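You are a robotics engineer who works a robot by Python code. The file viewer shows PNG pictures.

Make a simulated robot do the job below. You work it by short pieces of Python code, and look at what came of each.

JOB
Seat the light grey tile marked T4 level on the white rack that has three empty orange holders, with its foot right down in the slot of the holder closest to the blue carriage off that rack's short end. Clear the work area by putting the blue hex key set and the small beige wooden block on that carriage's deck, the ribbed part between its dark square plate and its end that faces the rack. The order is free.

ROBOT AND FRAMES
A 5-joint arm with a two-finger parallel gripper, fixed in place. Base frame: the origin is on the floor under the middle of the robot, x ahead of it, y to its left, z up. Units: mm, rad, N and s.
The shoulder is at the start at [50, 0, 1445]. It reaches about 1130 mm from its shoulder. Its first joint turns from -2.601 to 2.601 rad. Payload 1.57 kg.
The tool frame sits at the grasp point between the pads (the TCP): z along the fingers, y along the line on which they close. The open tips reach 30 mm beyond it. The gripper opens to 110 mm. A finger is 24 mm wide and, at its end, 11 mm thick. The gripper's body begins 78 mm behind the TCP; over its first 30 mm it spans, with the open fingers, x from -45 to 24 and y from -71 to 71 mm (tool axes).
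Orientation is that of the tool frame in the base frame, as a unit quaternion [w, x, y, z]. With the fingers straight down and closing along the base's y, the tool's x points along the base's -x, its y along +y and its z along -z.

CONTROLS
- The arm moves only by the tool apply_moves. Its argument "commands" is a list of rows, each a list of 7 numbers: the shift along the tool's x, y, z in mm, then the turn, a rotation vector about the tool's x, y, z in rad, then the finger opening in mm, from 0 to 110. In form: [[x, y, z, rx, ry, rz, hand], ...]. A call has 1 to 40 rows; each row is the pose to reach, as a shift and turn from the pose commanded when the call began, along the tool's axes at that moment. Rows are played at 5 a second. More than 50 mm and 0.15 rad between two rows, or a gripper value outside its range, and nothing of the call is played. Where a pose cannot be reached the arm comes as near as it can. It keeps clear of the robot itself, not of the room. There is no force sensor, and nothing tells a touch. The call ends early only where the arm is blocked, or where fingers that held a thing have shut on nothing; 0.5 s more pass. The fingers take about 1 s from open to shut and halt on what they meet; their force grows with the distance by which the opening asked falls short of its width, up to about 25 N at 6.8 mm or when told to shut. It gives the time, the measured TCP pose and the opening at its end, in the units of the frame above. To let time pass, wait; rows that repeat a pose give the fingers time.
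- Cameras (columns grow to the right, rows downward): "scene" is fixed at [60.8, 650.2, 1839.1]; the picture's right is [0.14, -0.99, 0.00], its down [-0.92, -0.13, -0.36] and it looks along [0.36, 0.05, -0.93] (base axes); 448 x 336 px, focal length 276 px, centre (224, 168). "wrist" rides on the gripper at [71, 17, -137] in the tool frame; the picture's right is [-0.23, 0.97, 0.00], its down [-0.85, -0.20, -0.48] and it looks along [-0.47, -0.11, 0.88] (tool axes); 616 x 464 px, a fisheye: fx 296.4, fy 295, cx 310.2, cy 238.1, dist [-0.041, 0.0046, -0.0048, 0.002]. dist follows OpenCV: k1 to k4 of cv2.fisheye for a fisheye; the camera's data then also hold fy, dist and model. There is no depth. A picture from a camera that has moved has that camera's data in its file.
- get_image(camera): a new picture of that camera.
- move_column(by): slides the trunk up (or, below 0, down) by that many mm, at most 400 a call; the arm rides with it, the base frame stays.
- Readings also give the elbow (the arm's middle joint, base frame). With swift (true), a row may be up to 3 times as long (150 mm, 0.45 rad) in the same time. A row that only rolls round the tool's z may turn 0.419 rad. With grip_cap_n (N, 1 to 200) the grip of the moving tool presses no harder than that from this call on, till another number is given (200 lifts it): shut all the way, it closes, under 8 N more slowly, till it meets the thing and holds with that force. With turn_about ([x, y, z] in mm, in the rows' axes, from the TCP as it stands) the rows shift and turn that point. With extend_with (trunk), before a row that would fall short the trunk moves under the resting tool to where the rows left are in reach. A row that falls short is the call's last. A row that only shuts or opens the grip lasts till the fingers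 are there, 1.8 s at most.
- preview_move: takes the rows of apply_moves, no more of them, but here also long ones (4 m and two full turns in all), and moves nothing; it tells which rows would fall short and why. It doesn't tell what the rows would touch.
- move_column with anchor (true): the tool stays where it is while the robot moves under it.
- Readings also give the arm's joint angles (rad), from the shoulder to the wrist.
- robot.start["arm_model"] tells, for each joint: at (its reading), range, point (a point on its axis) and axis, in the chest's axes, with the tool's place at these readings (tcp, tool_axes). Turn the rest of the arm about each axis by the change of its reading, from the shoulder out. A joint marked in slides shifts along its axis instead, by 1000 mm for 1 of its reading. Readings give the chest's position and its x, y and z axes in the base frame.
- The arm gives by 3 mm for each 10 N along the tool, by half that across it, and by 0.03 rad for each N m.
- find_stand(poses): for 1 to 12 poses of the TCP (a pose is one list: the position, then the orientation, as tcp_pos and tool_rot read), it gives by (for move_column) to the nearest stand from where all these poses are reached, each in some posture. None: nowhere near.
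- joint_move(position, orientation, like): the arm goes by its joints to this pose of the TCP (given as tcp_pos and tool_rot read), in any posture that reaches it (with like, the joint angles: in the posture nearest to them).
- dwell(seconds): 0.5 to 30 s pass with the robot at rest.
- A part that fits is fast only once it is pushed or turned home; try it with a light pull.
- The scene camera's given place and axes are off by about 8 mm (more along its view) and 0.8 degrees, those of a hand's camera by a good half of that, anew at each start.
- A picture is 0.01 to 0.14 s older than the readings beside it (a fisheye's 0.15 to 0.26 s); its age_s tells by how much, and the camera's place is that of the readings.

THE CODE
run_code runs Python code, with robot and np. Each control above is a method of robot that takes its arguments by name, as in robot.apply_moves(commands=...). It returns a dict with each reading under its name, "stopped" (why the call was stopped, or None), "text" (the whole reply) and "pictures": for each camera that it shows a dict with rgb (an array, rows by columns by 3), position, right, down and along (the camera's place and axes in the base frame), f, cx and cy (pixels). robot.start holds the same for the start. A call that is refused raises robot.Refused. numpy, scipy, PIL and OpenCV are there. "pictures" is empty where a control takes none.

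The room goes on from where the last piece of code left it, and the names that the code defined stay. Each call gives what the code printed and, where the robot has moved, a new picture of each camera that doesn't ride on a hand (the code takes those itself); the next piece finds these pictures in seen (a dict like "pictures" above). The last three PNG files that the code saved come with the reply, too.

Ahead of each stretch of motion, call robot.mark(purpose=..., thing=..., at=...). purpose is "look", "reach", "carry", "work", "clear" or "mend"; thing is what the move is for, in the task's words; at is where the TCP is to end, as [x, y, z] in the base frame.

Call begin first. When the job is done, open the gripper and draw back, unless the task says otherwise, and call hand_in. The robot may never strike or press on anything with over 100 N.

Request:
begin()

```text
The code runs in /workdir/runs/start0.
time_s: 0.0
tcp_pos: [224.7, 534.0, 1207.5]
tool_rot: [0.0, 0.0, 1.0, 0.0]
grip_width: 109.8
joint angles: [-1.255, 0.0, 0.0, 0.044, 0.0, -1.571, 1.255]
elbow: [192.1, 441.1, 1445.4]
trunk travel left (down, up): [-940.0, 30.0]
chest position: [-0.1, 0.3, 1445.4]
chest axes: [[1.0, 0.0, 0.0002], [0.0, 1.0, -0.0001], [-0.0002, 0.0001, 1.0]]
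at 0 s; pictures: scene
```

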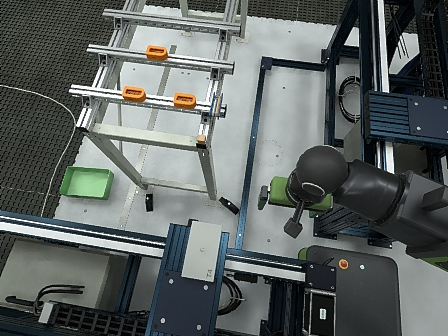

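```python
import cv2, json
from PIL import Image
print({k:v for k,v in robot.start.items() if k not in ('pictures',)})
s=robot.get_image(camera='scene'); w=robot.get_image(camera='wrist')
S0=s['pictures']['scene']; W0=w['pictures']['wrist']
print({k:v for k,v in S0.items() if k!='rgb'}); print({k:v for k,v in W0.items() if k!='rgb'})
Image.fromarray(S0['rgb']).resize((1792,1344),Image.LANCZOS).save('s.png')
Image.fromarray(W0['rgb']).resize((1232,928),Image.LANCZOS).save('w.png')
```

```text
{'stopped': None, 'text': 'time_s: 0.0\ntcp_pos: [224.7, 534.0, 1207.5]\ntool_rot: [0.0, 0.0, 1.0, 0.0]\ngrip_width: 109.8\njoint angles: [-1.255, 0.0, 0.0, 0.044, 0.0, -1.571, 1.255]\nelbow: [192.1, 441.1, 1445.4]\ntrunk travel left (down, up): [-940.0, 30.0]\nchest position: [-0.1, 0.3, 1445.4]\nchest axes: [[1.0, 0.0, 0.0002], [0.0, 1.0, -0.0001], [-0.0002, 0.0001, 1.0]]', 'time_s': 0.0, 'tcp_pos': [224.7, 534.0, 1207.5], 'tool_rot': [0.0, 0.0, 1.0, 0.0], 'grip_width': 109.8, 'joint angles': [-1.255, 0.0, 0.0, 0.044, 0.0, -1.571, 1.255], 'elbow': [192.1, 441.1, 1445.4], 'trunk travel left (down, up)': [-940.0, 30.0], 'chest position': [-0.1, 0.3, 1445.4], 'chest axes': [[1.0, 0.0, 0.0002], [0.0, 1.0, -0.0001], [-0.0002, 0.0001, 1.0]], 'arm_model': {'at': [-1.25507, 0.0, 0.0, 0.04328, 0.0, -1.5708, 1.25507], 'range': [[-2.56563, 2.56563], [0.0, 0.0], [0.0, 0.0], [0.0, 0.38397], [-2.86234, 2.86234], [-2.00713, 2.00713], [-3.00197, 3.00197]], 'point': [[50.3, -0.1, -109.9], [50.3, -0.1, 0.1], [174.5, 380.1, 0.1], [194.1, 440.3, 0.1], [194.1, 440.3, 0.1], [225.2, 535.4, 0.1], [225.2, 535.4, -64.9]], 'axis': [[-0.0002, 0.0001, -1.0], [0.0, 0.0, 0.0], [0.0, 0.0, 0.0], [0.3105, 0.9506, 0.0], [0.3105, 0.9506, 0.0], [0.9506, -0.3105, -0.0002], [-0.0002, 0.0, -1.0]], 'slides': [False, False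, False, True, False, False, False], 'tcp': [225.2, 535.4, -237.9], 'tool_axes': [[-1.0, 0.0, 0.0002], [0.0, 1.0, 0.0], [-0.0002, 0.0, -1.0]]}}
{'position': array([  60.8,  650.2, 1839.1]), 'right': array([ 0.1428, -0.9898,  0.    ]), 'down': array([-0.9234, -0.1332, -0.3601]), 'along': array([ 0.3564,  0.0514, -0.9329]), 'f': 275.7, 'cx': 224.0, 'cy': 168.0, 'age_s': 0.044}
{'position': array([ 155.4,  551.6, 1344.7]), 'right': array([ 2.266e-01,  9.740e-01, -2.000e-04]), 'down': array([ 0.8559, -0.199 ,  0.4772]), 'along': array([ 0.4648, -0.1083, -0.8788]), 'f': 296.4, 'cx': 310.2, 'cy': 238.1, 'fy': 295.0, 'dist': array([-0.041 ,  0.0046, -0.0048,  0.002 ]), 'model': 'fisheye', 'age_s': 0.174}
at 0 s; pictures: s.png, w.png
```

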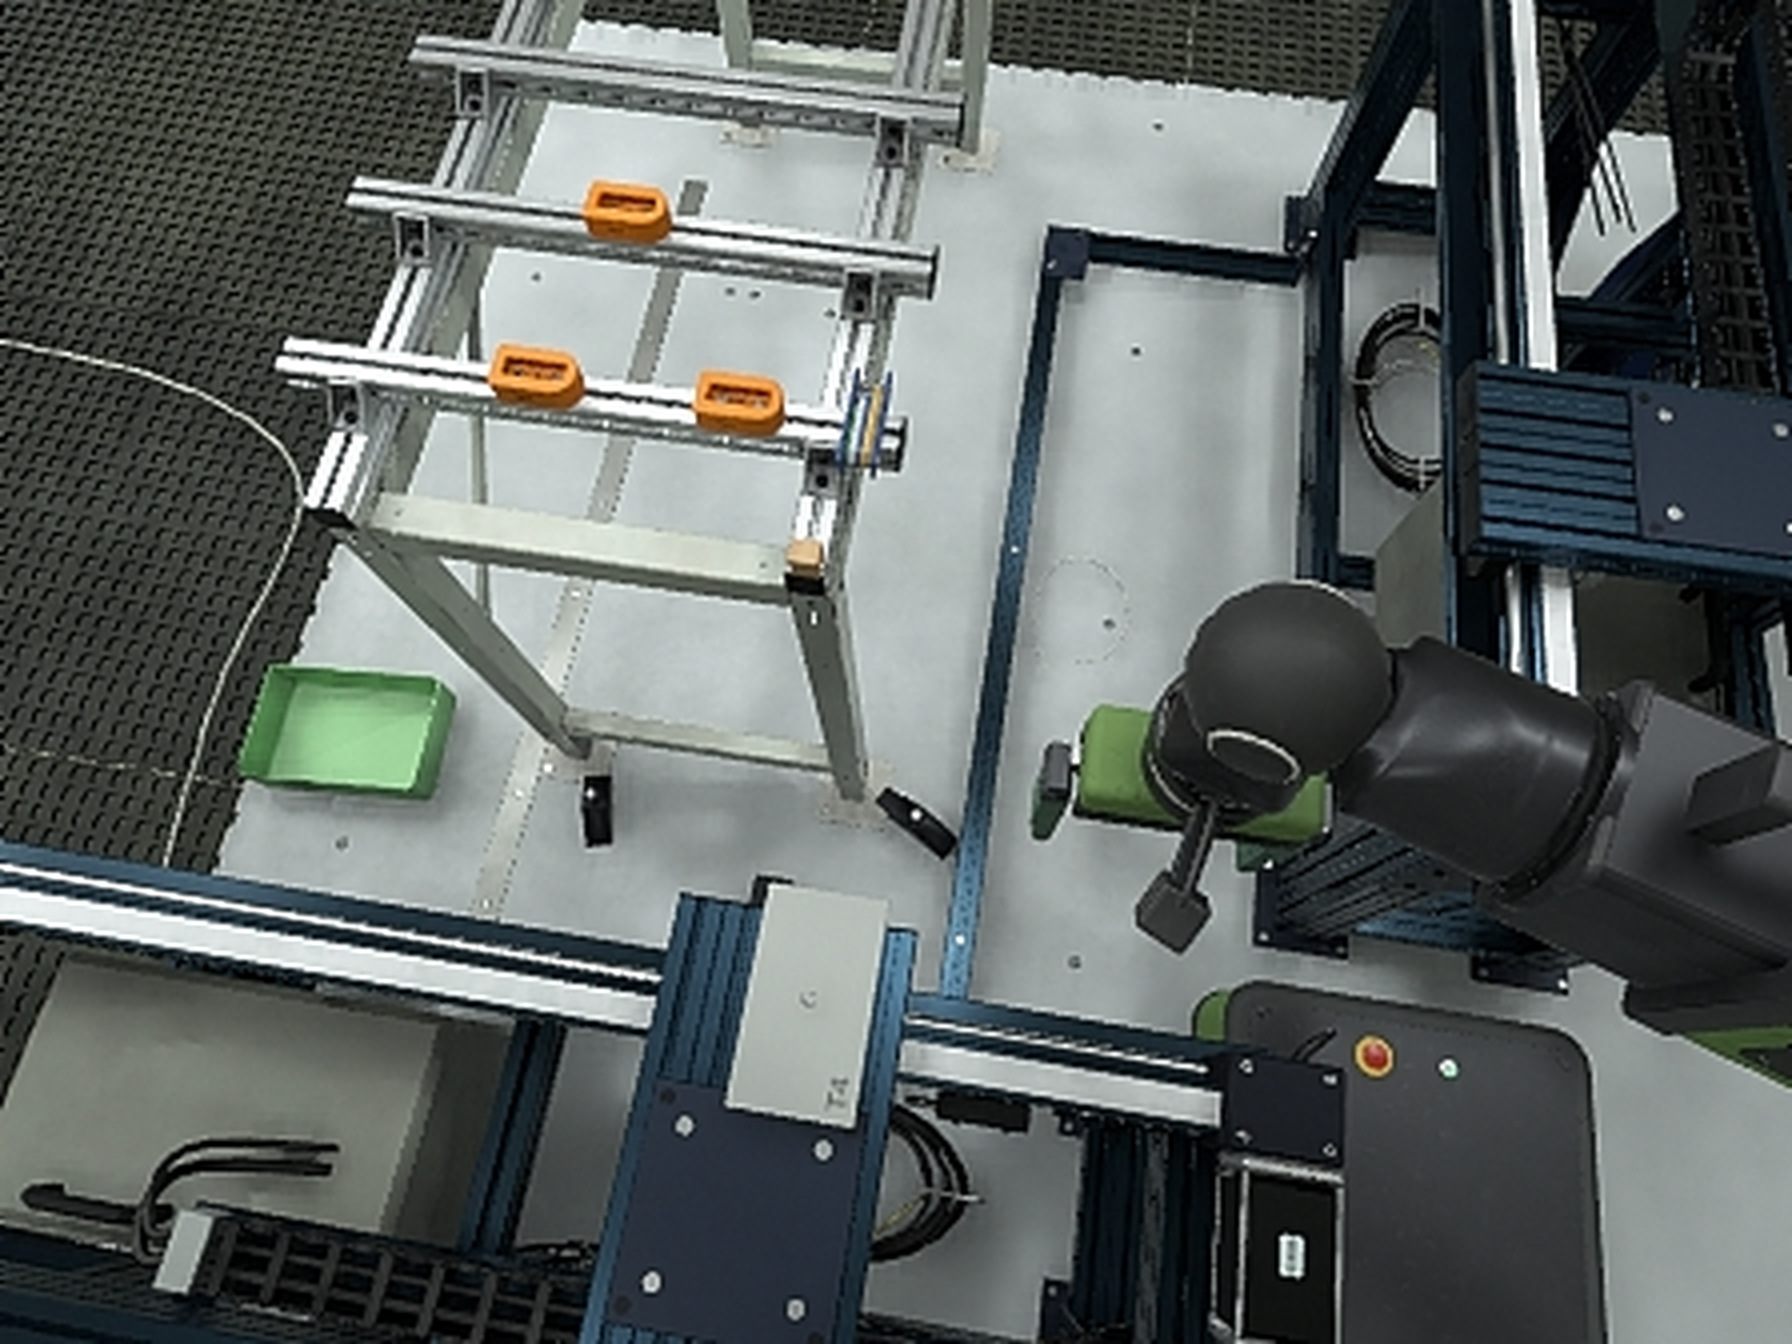

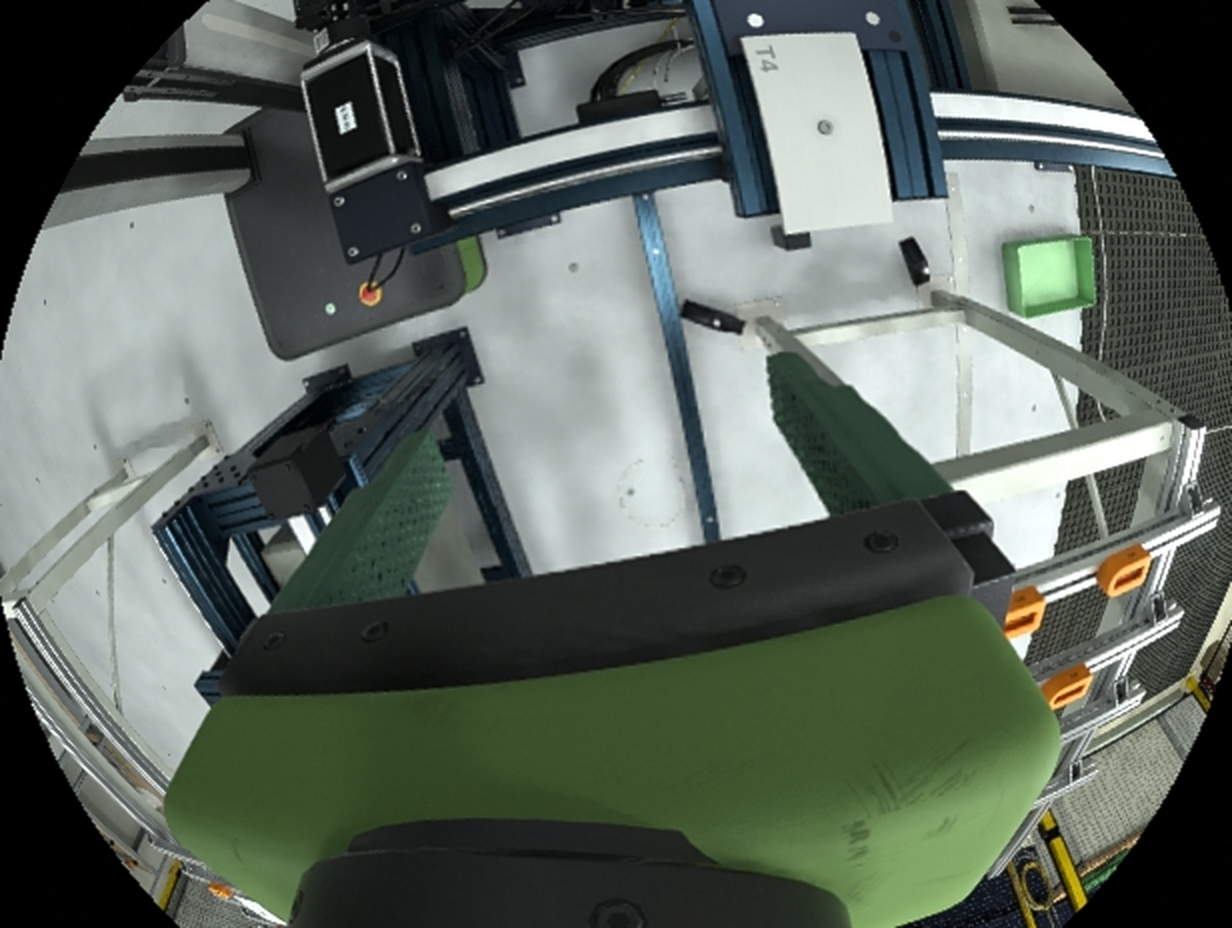

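```python
def crop(P,x0,y0,x1,y1,k,name):
    im=Image.fromarray(P['rgb'][y0:y1,x0:x1]).resize(((x1-x0)*k,(y1-y0)*k),Image.BICUBIC); im.save(name); return im
def avg(cam,n=8):
    ps=[robot.get_image(camera=cam)['pictures'][cam] for i in range(n)]
    P=dict(ps[-1]); P['rgb']=np.clip(np.mean([p['rgb'].astype(float) for p in ps],0),0,255).astype(np.uint8); return P
S0=avg('scene');W0=avg('wrist')
crop(S0,160,80,240,160,14,'a.png')
crop(S0,140,205,250,336,9,'b.png')
crop(W0,340,0,490,140,8,'c.png')
```

```text
at 0 s; pictures: a.png, b.png, c.png
```

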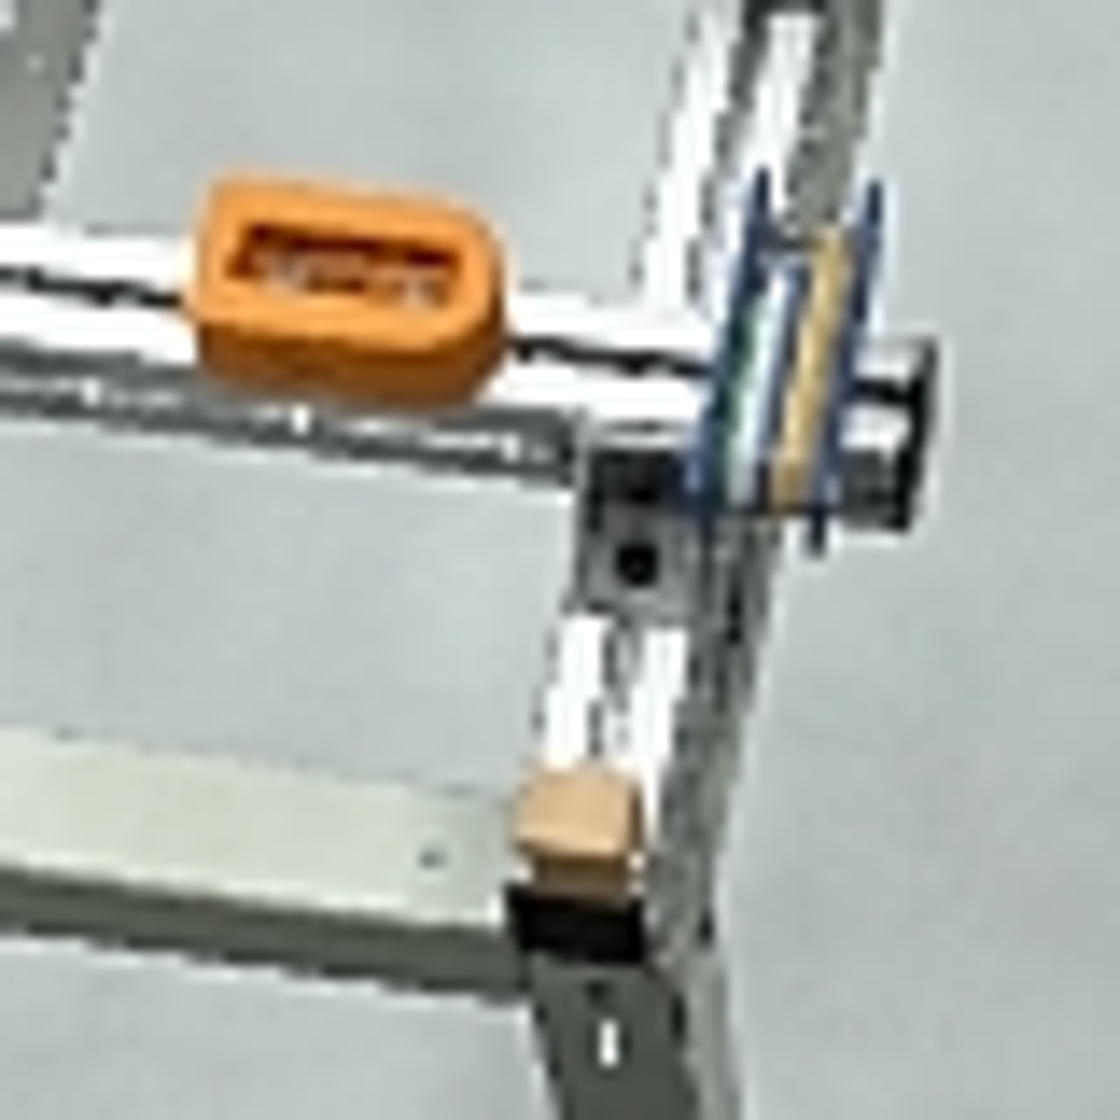

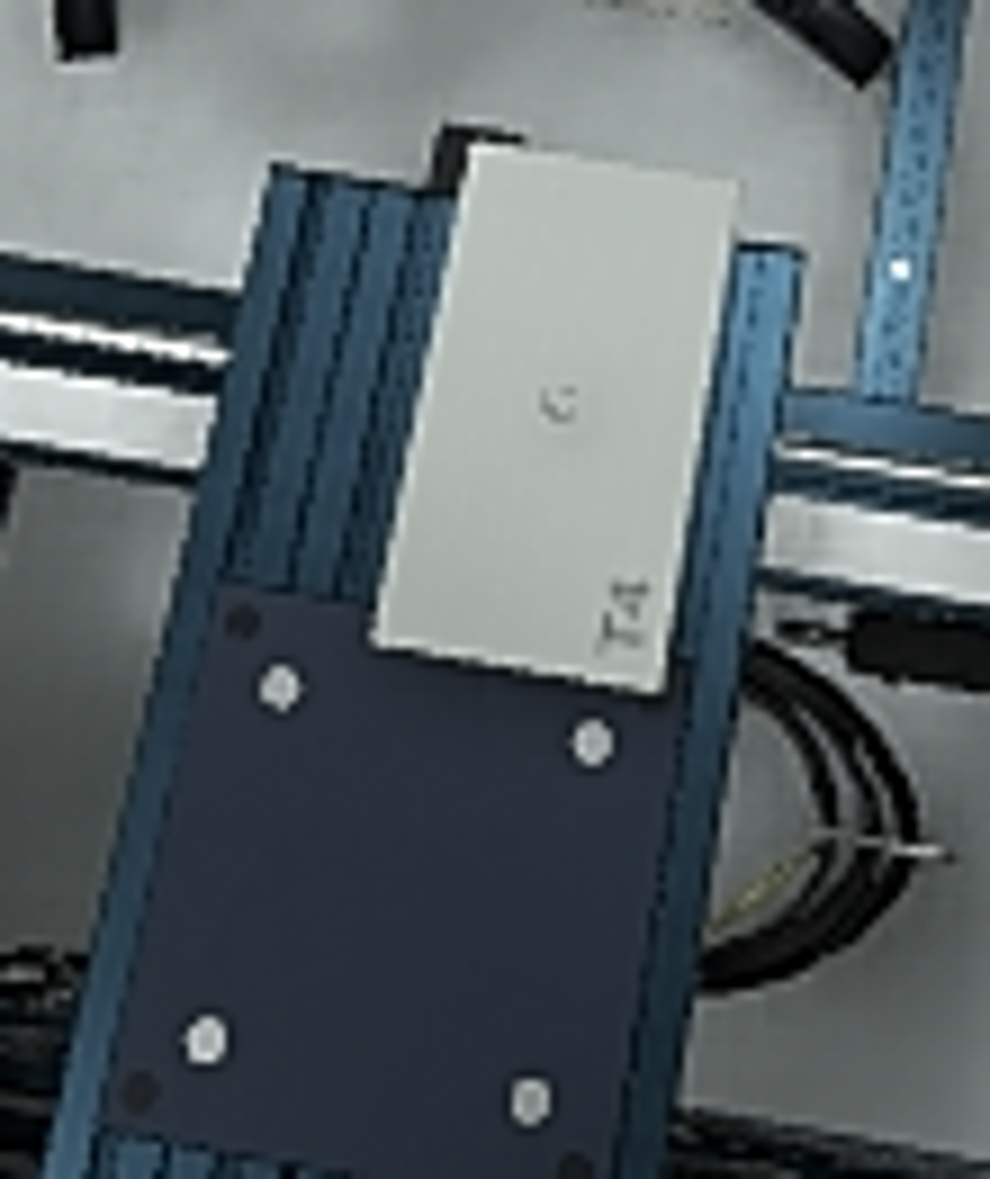

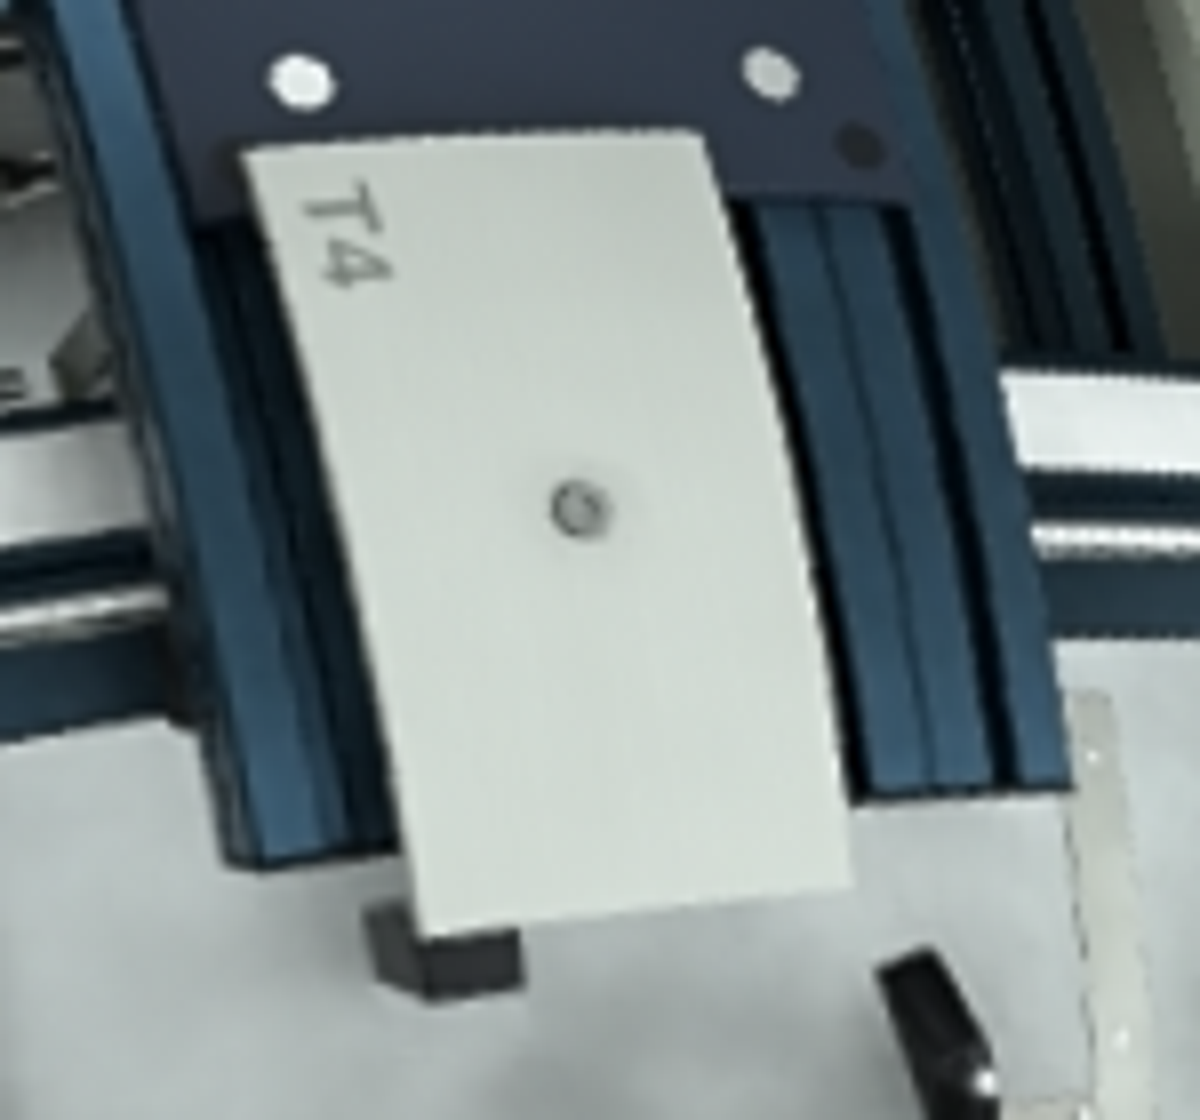

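```python
from scipy.spatial.transform import Rotation as Rot
from scipy.optimize import least_squares
np.set_printoptions(precision=2,suppress=True)
def axes(P):
    M=np.array([P['right'],P['down'],P['along']],float).T
    U,_,V=np.linalg.svd(M); return U@V
def ray(P,u,v):
    if P.get('model')=='fisheye':
        x=(u-P['cx'])/P['f']; y=(v-P['cy'])/P['fy']; td=np.hypot(x,y); k=P['dist']; t=td
        for i in range(20):
            t-= (t*(1+k[0]*t**2+k[1]*t**4+k[2]*t**6+k[3]*t**8)-td)/(1+3*k[0]*t**2+5*k[1]*t**4+7*k[2]*t**6+9*k[3]*t**8)
        d=np.array([np.sin(t)*x/max(td,1e-9),np.sin(t)*y/max(td,1e-9),np.cos(t)])
    else:
        d=np.array([(u-P['cx'])/P['f'],(v-P['cy'])/P['f'],1]); d/=np.linalg.norm(d)
    return np.array(P['position'],float),axes(P)@d
def proj(P,X):
    X=np.atleast_2d(np.array(X,float)); d=(X-P['position'])@axes(P)
    if P.get('model')=='fisheye':
        r=np.hypot(d[:,0],d[:,1]); t=np.arctan2(r,d[:,2]); k=P['dist']
        td=t*(1+k[0]*t**2+k[1]*t**4+k[2]*t**6+k[3]*t**8)
        return np.c_[P['cx']+P['f']*td*d[:,0]/r,P['cy']+P['fy']*td*d[:,1]/r]
    return np.c_[P['cx']+P['f']*d[:,0]/d[:,2],P['cy']+P['f']*d[:,1]/d[:,2]]
def tri(*obs):
    A=np.zeros((3,3));b=np.zeros(3);rs=[ray(P,*uv) for P,uv in obs]
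    for o,d in rs:
        M=np.eye(3)-np.outer(d,d);A+=M;b+=M@o
    X=np.linalg.solve(A,b)
    return X,[round(float(np.linalg.norm(np.cross(X-o,d))),1) for o,d in rs]
def atz(P,uv,z):
    o,d=ray(P,*uv); return o+d*(z-o[2])/d[2]
def cp(x0,y0,k): return lambda u,v:(x0+u/k-0.5,y0+v/k-0.5)
sb=cp(140,205,9); wc=cp(340,0,8); sf=cp(0,0,4); wf=cp(0,0,2)
pairs={'tileT4':(sb(663,692),wc(243,152)),'tileB':(sb(372,642),wc(700,132)),'tileC':(sb(472,143),wc(853,886)),'tileD':(sb(738,183),wc(420,938)),'screw':(sb(560,404),wc(579,509)),
'bolt1':(sb(592,742),wc(302,82)),'bolt2':(sb(280,686),wc(771,73)),'dk':(sb(241,621),wc(860,146)),'deckL':(sb(272,163),wc(1070,790)),'deckR':(sb(800,250),wc(260,865)),
'estop':(sf(1374,1056),wf(370,294)),'lamp':(sf(1448,1067),wf(330,309)),'floor':(sf(1075,961),wf(573,267)),'floor2':(sf(1108,624),wf(630,492)),'floor3':(sf(342,843),wf(1031,209)),
'hL':(sf(535,368),wf(1130,572)),'hF':(sf(627,204),wf(1070,690)),'railend':(sf(328,512),wf(1192,424))}
for k,(a,b) in pairs.items(): print(k,*tri((S0,a),(W0,b)))
```

```text
tileT4 [ 34.19 684.18 822.57] [0.9, 0.9]
tileB [ 34.69 796.48 819.34] [0.4, 0.4]
tileC [225.46 792.77 826.57] [1.5, 1.5]
tileD [224.89 683.06 828.92] [1.2, 1.2]
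screw [130.09 739.18 830.35] [1.0, 1.0]
bolt1 [ 11.73 708.92 799.11] [0.4, 0.4]
bolt2 [ 12.85 831.58 796.96] [1.1, 1.1]
dk [ 33.39 851.62 796.62] [1.5, 1.5]
deckL [210.03 879.29 790.8 ] [2.5, 2.5]
deckR [205.01 654.53 807.57] [1.3, 1.3]
estop [224.69 -45.7   97.69] [2.4, 2.4]
lamp [ 221.07 -134.15  141.73] [2.8, 2.8]
floor [296.56 413.72 118.04] [3.2, 3.2]
floor2 [893.24 397.92  41.73] [4.8, 4.8]
floor3 [ 325.45 1645.2   -17.22] [3.8, 3.8]
hL [ 656.41 1097.18  947.26] [9.9, 9.9]
hF [ 867.82 1056.02  949.91] [9.0, 9.0]
railend [ 521.44 1302.31  855.03] [6.7, 6.7]
at 0 s; pictures: none, as the robot has not moved
```

```python
def adj(P,dp):
    Q=dict(P); A=axes(P); A2=A@Rot.from_rotvec(dp[3:]).as_matrix()
    Q['position']=np.array(P['position'])+A@dp[:3]; Q['right'],Q['down'],Q['along']=A2.T; return Q
names=[k for k in pairs if k not in('railend',)]
X0=np.array([tri((S0,pairs[k][0]),(W0,pairs[k][1]))[0] for k in names])
def res(p):
    S=adj(S0,p[:6]);W=adj(W0,p[6:12]);X=p[12:].reshape(-1,3);r=[]
    for k,x in zip(names,X):
        sg=1.0 if k in('hL','hF','deckL','deckR') else .3
        r+=list((proj(S,x)[0]-pairs[k][0])/sg)+list((proj(W,x)[0]-pairs[k][1])/sg)
        if k.startswith('floor'): r.append(x[2]/2)
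    r+=list(p[:6]/[5,5,10,.008,.008,.008])+list(p[6:12]/[3,3,5,.005,.005,.005])
    r+=[(X[i,2]-X[0,2])/1 for i in (1,2,3)]+[(X[5,2]-X[6,2])]
    return np.array(r)
sol=least_squares(res,np.r_[np.zeros(12),X0.ravel()],x_scale='jac')
C=np.linalg.inv(sol.jac.T@sol.jac); sd=np.sqrt(np.diag(C))
print(sol.cost,sol.x[:3],sol.x[3:6]*1000,sol.x[6:9],sol.x[9:12]*1000)
for k,x,s_ in zip(names,sol.x[12:].reshape(-1,3),sd[12:].reshape(-1,3)): print(k,x,s_)
Sa=adj(S0,sol.x[:6]); sa=cp(160,80,14)
for z in (850,900,950):
    print(z,[atz(Sa,sa(*uv),z) for uv in [(345,265),(785,365),(578,815),(930,385)]])
crop(W0,480,190,616,370,7,'a.png'); crop(S0,240,135,350,245,10,'b.png'); crop(S0,110,35,210,115,12,'c.png')
```

```text
6.589815029787496 [-3.07  4.97  8.6 ] [ 1.65 -2.6  -6.85] [-0.53  2.29 -1.84] [ 2.64 -0.07  3.44]
tileT4 [ 33.51 686.9  819.57] [4.26 4.03 7.52]
tileB [ 34.11 798.38 819.61] [4.35 4.82 7.51]
tileC [225.71 797.19 819.65] [4.3  4.85 7.53]
tileD [225.58 686.43 819.37] [4.22 4.04 7.58]
screw [129.3  742.56 824.38] [4.08 4.52 8.45]
bolt1 [ 11.38 710.91 799.31] [4.38 4.21 7.6 ]
bolt2 [ 12.39 832.51 799.31] [4.48 5.11 7.57]
dk [ 32.68 852.53 798.72] [4.43 5.23 7.6 ]
deckL [208.96 882.08 788.85] [ 4.94  8.07 13.97]
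deckR [206.14 658.69 788.47] [ 5.04  5.47 23.31]
estop [216.97   8.53 211.21] [ 6.86 16.16 35.13]
lamp [214.96 -81.12 235.4 ] [ 6.81 16.08 29.96]
floor [311.07 403.18   0.04] [6.71 6.52 2.  ]
floor2 [913.04 397.63  -0.04] [8.24 7.27 2.  ]
floor3 [ 320.48 1636.67   -0.14] [ 8.16 10.    1.99]
hL [ 650.71 1097.91  948.64] [9.32 9.31 9.13]
hF [ 861.49 1057.06  951.36] [12.49  9.2   9.81]
850 [array([720.7 , 923.66, 850.  ]), array([705.61, 786.72, 850.  ]), array([548.33, 820.69, 850.  ]), array([705.17, 742.92, 850.  ])]
900 [array([686.91, 909.84, 900.  ]), array([672.58, 779.9 , 900.  ]), array([523.33, 812.13, 900.  ]), array([672.17, 738.33, 900.  ])]
950 [array([653.11, 896.02, 950.  ]), array([639.56, 773.07, 950.  ]), array([498.34, 803.57, 950.  ]), array([639.17, 733.74, 950.  ])]
at 0 s; pictures: a.png, b.png, c.png
```

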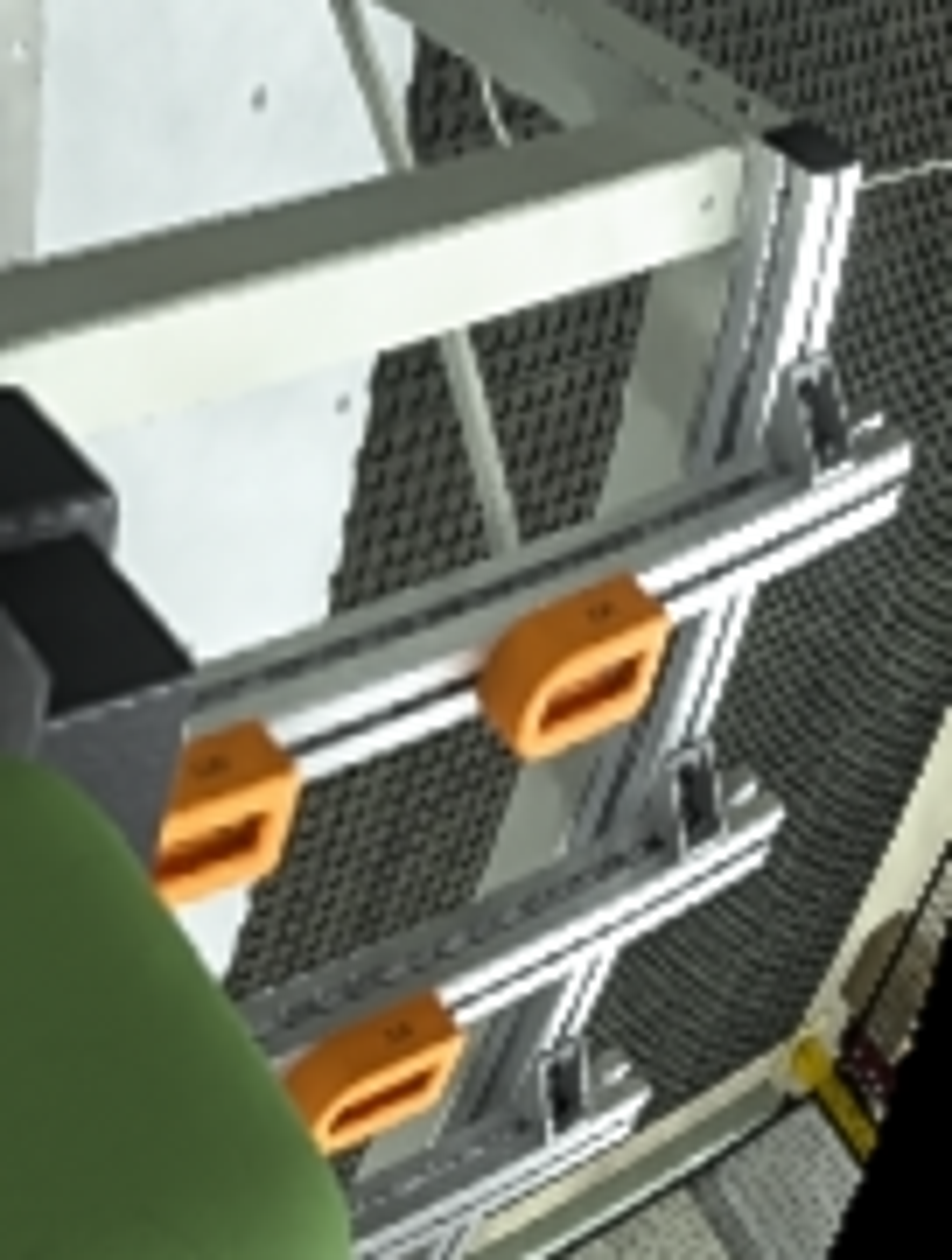

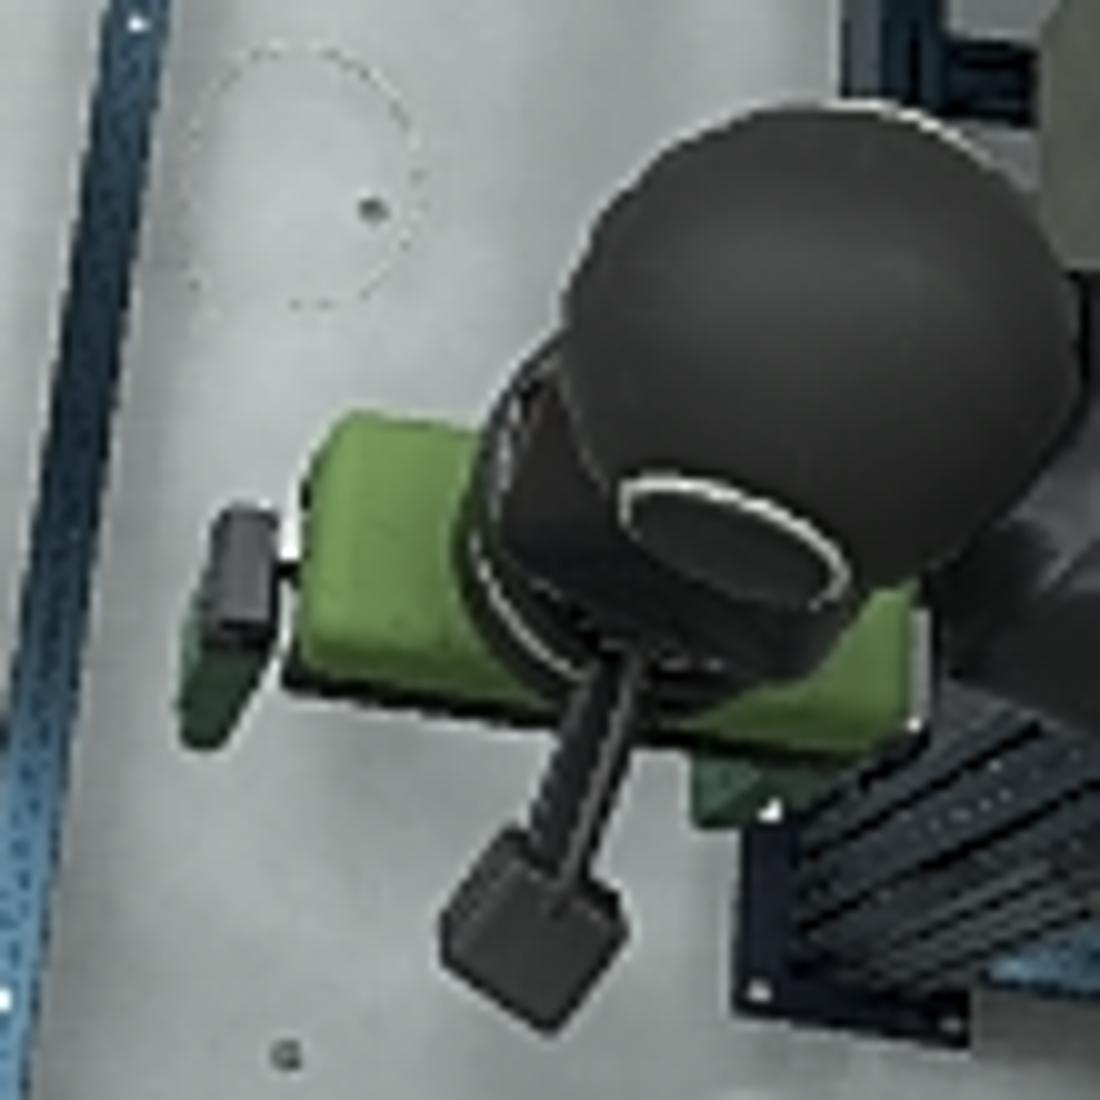

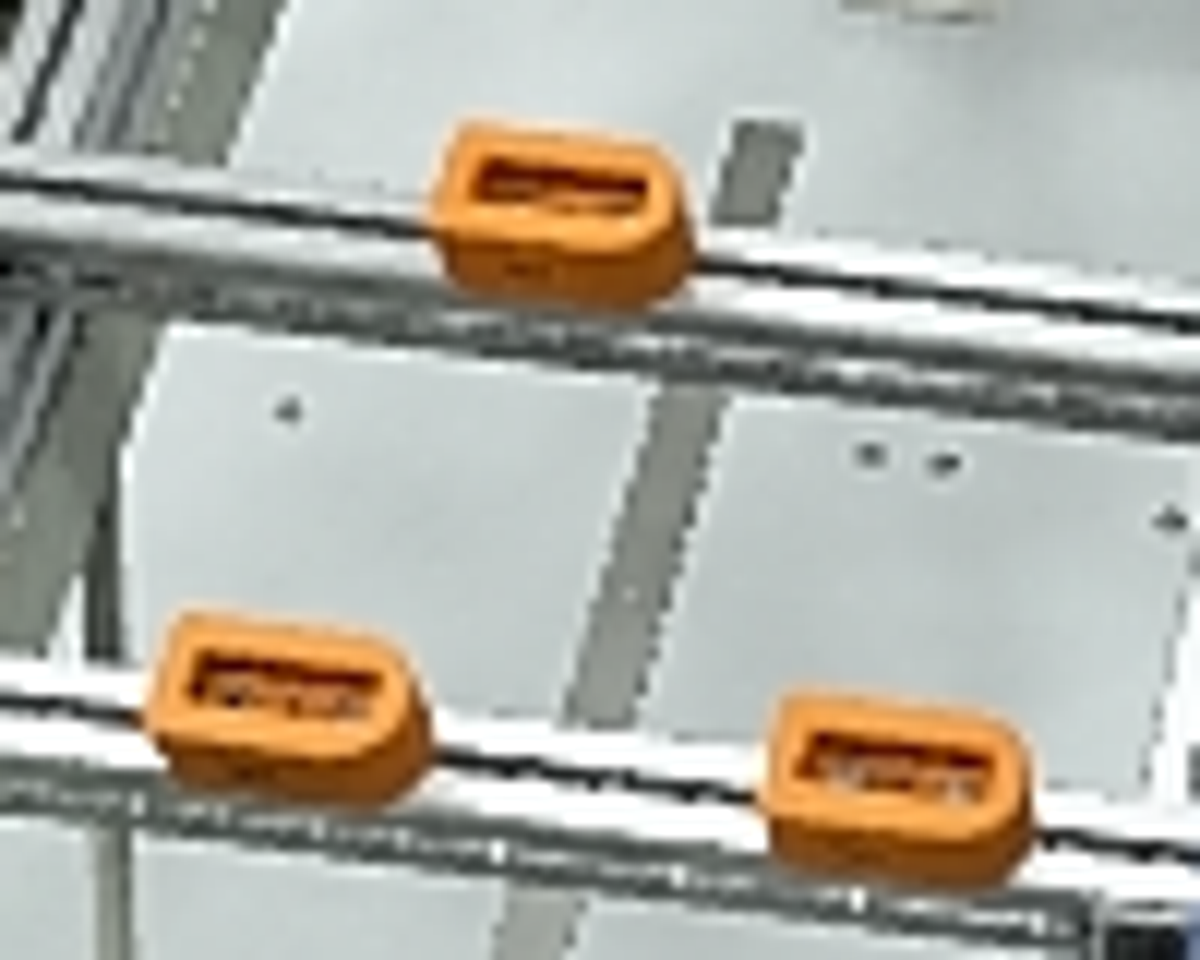

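```python
def cropg(P,x0,y0,x1,y1,k,name,g=0.6):
    a=(255*(P['rgb'][y0:y1,x0:x1]/255.)**g).astype(np.uint8)
    im=Image.fromarray(a).resize(((x1-x0)*k,(y1-y0)*k),Image.BICUBIC); im.save(name); return im
cropg(S0,280,130,448,336,6,'a.png'); cropg(W0,20,0,260,190,6,'b.png'); cropg(W0,50,150,280,360,6,'c.png')
```

```text
at 0 s; pictures: a.png, b.png, c.png
```

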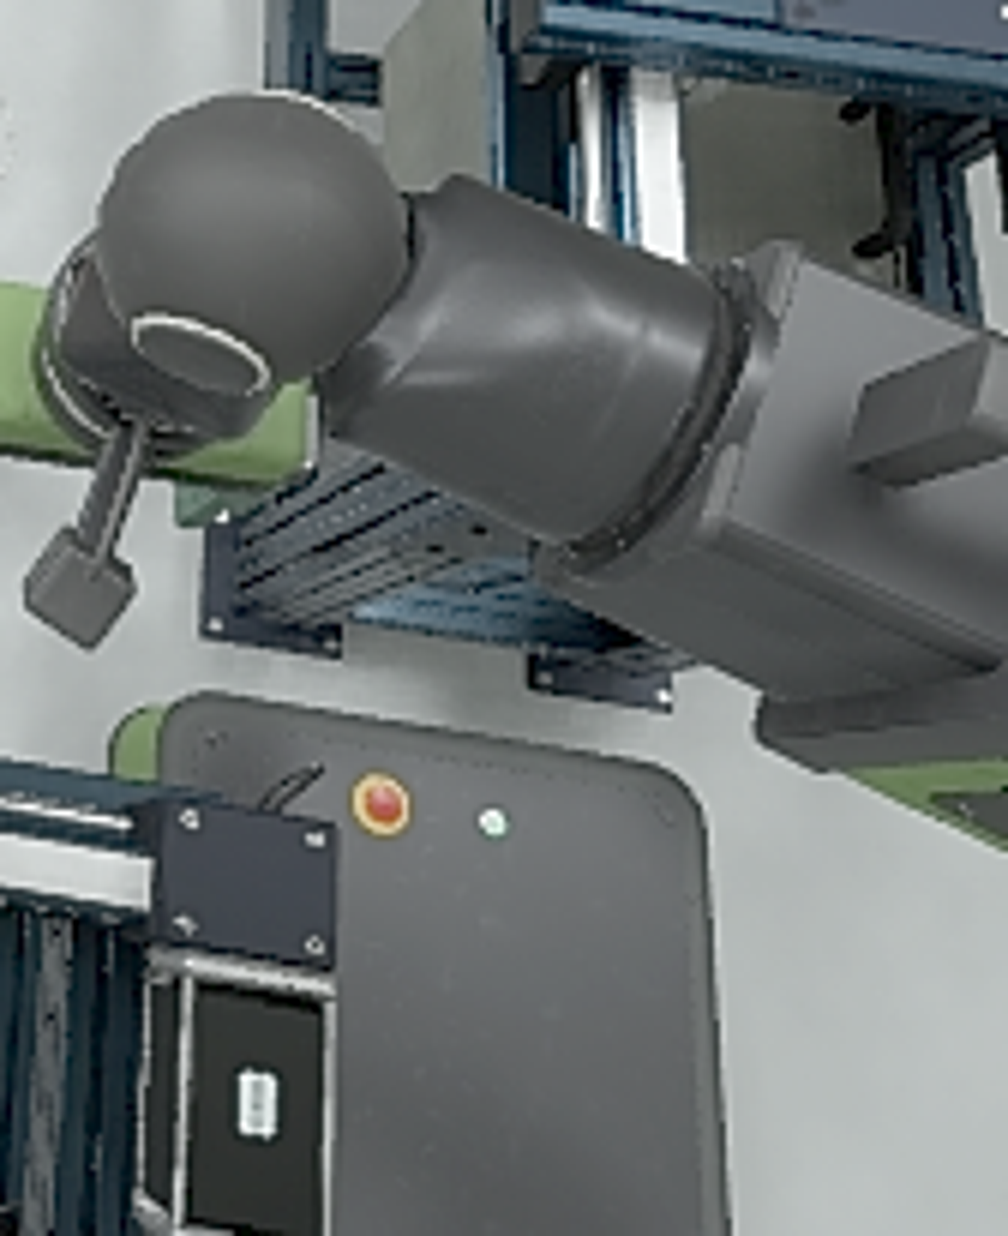

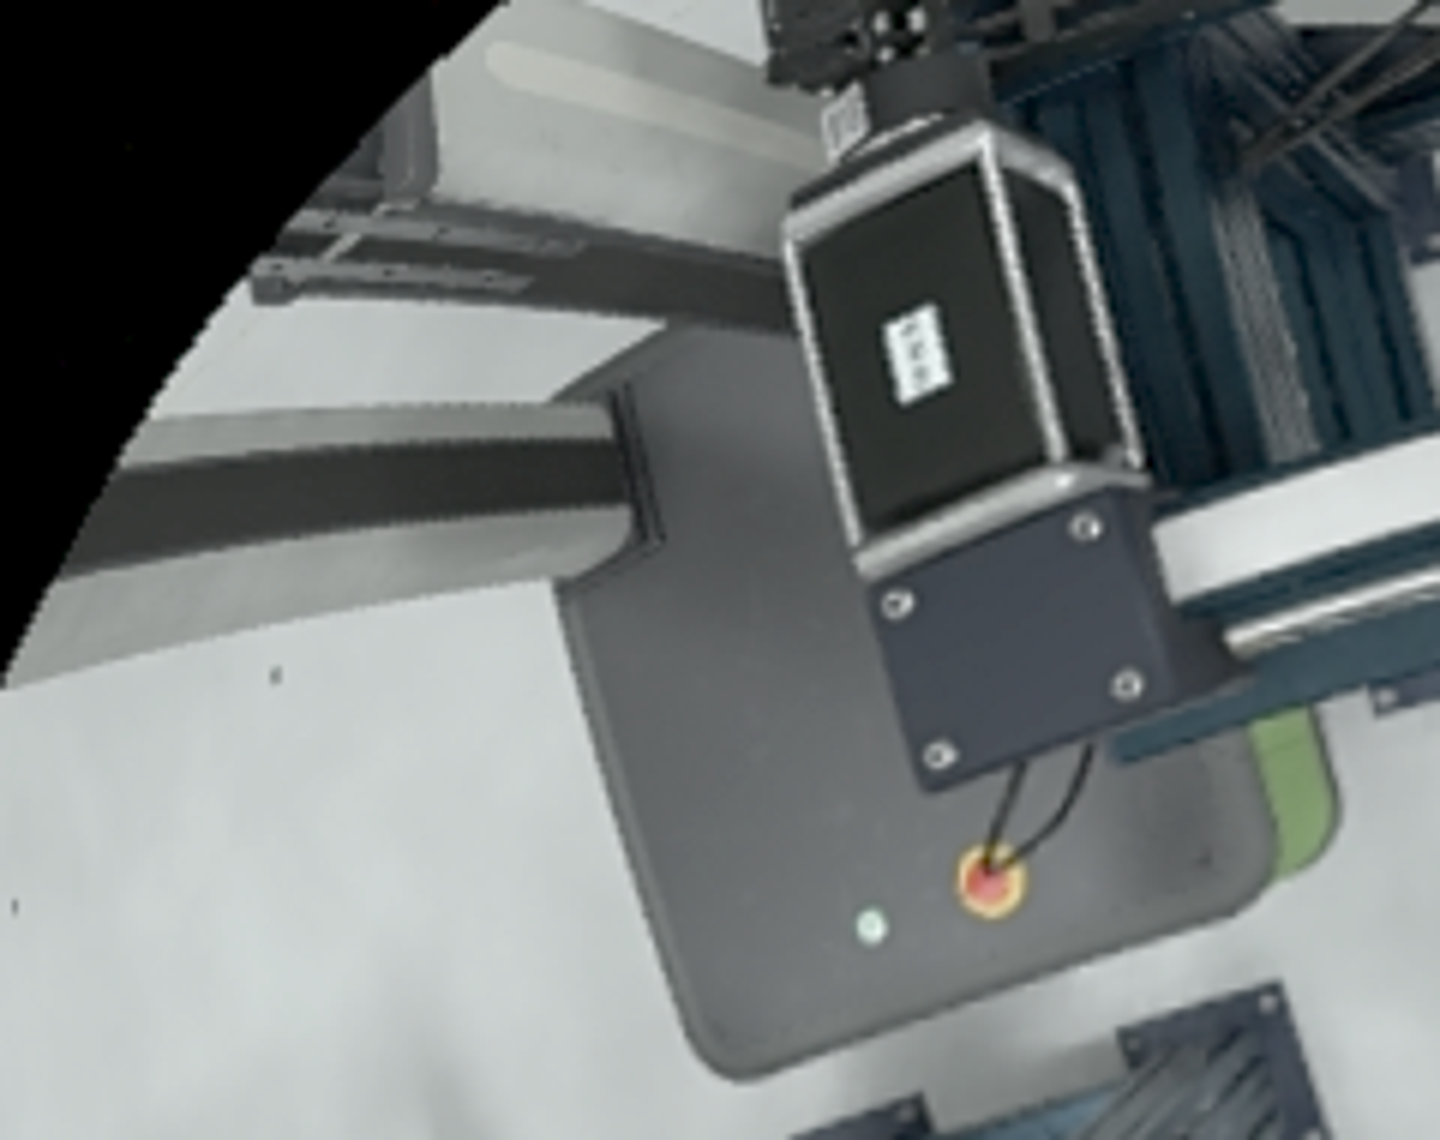

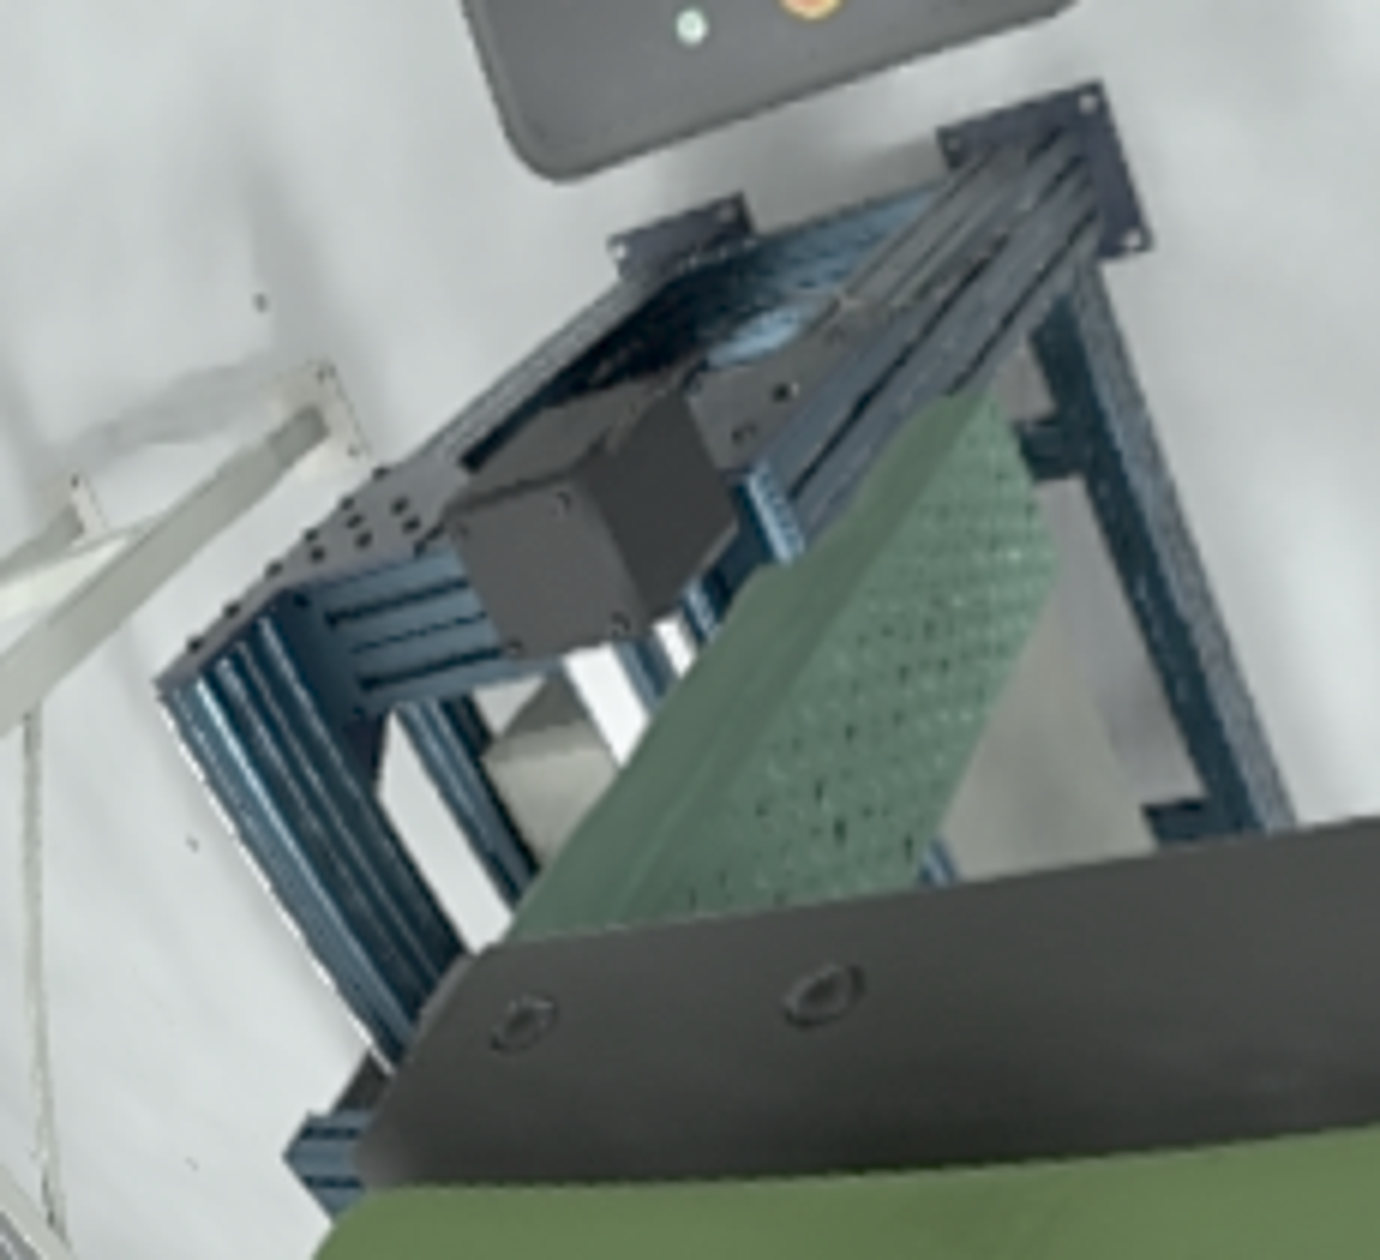

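```python
s2=cp(280,130,6); w2=cp(20,0,6); w3=cp(50,150,6)
pairs.update({'m1':(s2(190,818),w2(1127,685)),'m2':(s2(316,837),w2(939,754)),'m3':(s2(315,944),w2(897,602)),'m4':(s2(184,925),w2(1085,526)),'mlab':(s2(258,1104),w2(917,354)),
'estop':(s2(381,803),w2(991,881)),'lamp':(s2(493,822),w2(871,926)),'fp1':(s2(215,624),w3(1088,103)),'fp2':(s2(222,516),w3(1133,238)),'fp3':(s2(663,696),w3(619,251))})
names=[k for k in pairs if k not in('railend',)]
X0=np.array([tri((S0,pairs[k][0]),(W0,pairs[k][1]))[0] for k in names])
sol=least_squares(res,np.r_[np.zeros(12),X0.ravel()],x_scale='jac')
C=np.linalg.inv(sol.jac.T@sol.jac); sd=np.sqrt(np.diag(C))
print(sol.cost,sol.x[:3],sol.x[3:6]*1000,sol.x[6:9],sol.x[9:12]*1000)
for k,x,s_ in zip(names,sol.x[12:].reshape(-1,3),sd[12:].reshape(-1,3)): print(k,x,s_)
Sa=adj(S0,sol.x[:6]);Wa=adj(W0,sol.x[6:12])
er=np.array([.3105,.9506,0]);et=np.array([.9506,-.3105,0])
for nm,uv in {'boxtopR':(800,255),'boxtopL':(725,525),'boxbotL':(535,575),'box2botL':(757,740),'green':(830,772),'green2':(1008,850)}.items():
    print(nm,[(z,round((atz(Sa,s2(*uv),z)-[50,0,0])@er),round((atz(Sa,s2(*uv),z)-[50,0,0])@et)) for z in (1490,1480,1400,1390,1380,1360,1335)])
for z in (760,800,850,900): print(z,atz(Wa,w3(575,475),z),atz(Wa,w3(750,470),z),atz(Sa,sf(1465,555),z),atz(Wa,w3(290,1150),z))
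```

```text
9.040474709979378 [-2.31  6.17 10.04] [ 2.33 -3.06 -6.55] [-0.14  2.67 -2.44] [ 3.01 -0.77  3.2 ]
tileT4 [ 33.74 686.55 821.8 ] [4.22 3.99 6.86]
tileB [ 34.37 797.66 821.85] [4.3  4.68 6.87]
tileC [225.34 796.43 821.87] [4.28 4.71 6.89]
tileD [225.2  686.05 821.59] [4.19 3.99 6.92]
screw [129.24 742.03 826.54] [4.07 4.41 7.75]
bolt1 [ 11.71 710.46 801.73] [4.33 4.16 7.06]
bolt2 [ 12.74 831.61 801.74] [4.43 4.98 7.03]
dk [ 32.97 851.55 801.16] [4.4  5.11 7.18]
deckL [208.66 881.05 791.09] [ 4.92  7.98 13.77]
deckR [205.87 658.48 790.27] [ 5.01  5.42 22.83]
estop [215.44  17.76 230.77] [ 6.7  14.62 31.54]
lamp [213.99 -80.54 236.18] [ 6.76 14.96 27.76]
floor [310.88 402.99   0.04] [6.71 6.52 2.  ]
floor2 [912.79 397.37  -0.06] [8.24 7.27 2.  ]
floor3 [ 320.46 1636.21   -0.15] [ 8.16 10.    1.99]
hL [ 649.14 1096.27  950.01] [9.29 9.27 9.1 ]
hF [ 859.58 1055.7   952.47] [12.47  9.18  9.79]
m1 [137.28 343.72 764.43] [ 4.27  5.54 13.16]
m2 [136.56 271.66 771.84] [ 4.33  5.91 11.4 ]
m3 [ 77.01 269.56 765.34] [ 4.44  5.52 10.41]
m4 [ 76.78 343.03 758.64] [ 4.4   4.99 11.09]
mlab [-13.19 295.91 751.79] [4.77 5.   9.66]
fp1 [411.77  79.52 -78.59] [ 20.37  33.75 104.44]
fp2 [ 566.44   43.21 -187.76] [ 30.65  36.71 113.15]
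fp3 [ 398.54 -389.89  -31.37] [10.48 23.9  37.78]
boxtopR [(1490, 459, 28), (1480, 454, 35), (1400, 415, 88), (1390, 410, 94), (1380, 406, 101), (1360, 396, 114), (1335, 384, 131)]
boxtopL [(1490, 459, -38), (1480, 454, -33), (1400, 416, 4), (1390, 411, 9), (1380, 406, 13), (1360, 396, 23), (1335, 384, 34)]
boxbotL [(1490, 491, -65), (1480, 487, -61), (1400, 456, -31), (1390, 452, -27), (1380, 448, -23), (1360, 440, -15), (1335, 431, -6)]
box2botL [(1490, 443, -77), (1480, 438, -74), (1400, 396, -46), (1390, 390, -42), (1380, 385, -39), (1360, 374, -32), (1335, 361, -23)]
green [(1490, 429, -77), (1480, 424, -73), (1400, 378, -45), (1390, 372, -42), (1380, 366, -38), (1360, 355, -31), (1335, 341, -23)]
green2 [(1490, 396, -76), (1480, 389, -72), (1400, 335, -44), (1390, 329, -40), (1380, 322, -37), (1360, 308, -30), (1335, 292, -21)]
760 [343.7  82.1 760. ] [362.86 168.01 760.  ] [697.29 128.1  760.  ] [ 730.59 -465.81  760.  ]
800 [330.97 114.   800.  ] [348.83 194.07 800.  ] [673.35 147.73 800.  ] [ 691.55 -396.64  800.  ]
850 [315.06 153.88 850.  ] [331.29 226.65 850.  ] [643.43 172.28 850.  ] [ 642.74 -310.17  850.  ]
900 [299.14 193.77 900.  ] [313.75 259.23 900.  ] [613.5  196.83 900.  ] [ 593.94 -223.71  900.  ]
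at 0 s; pictures: none, as the robot has not moved
```

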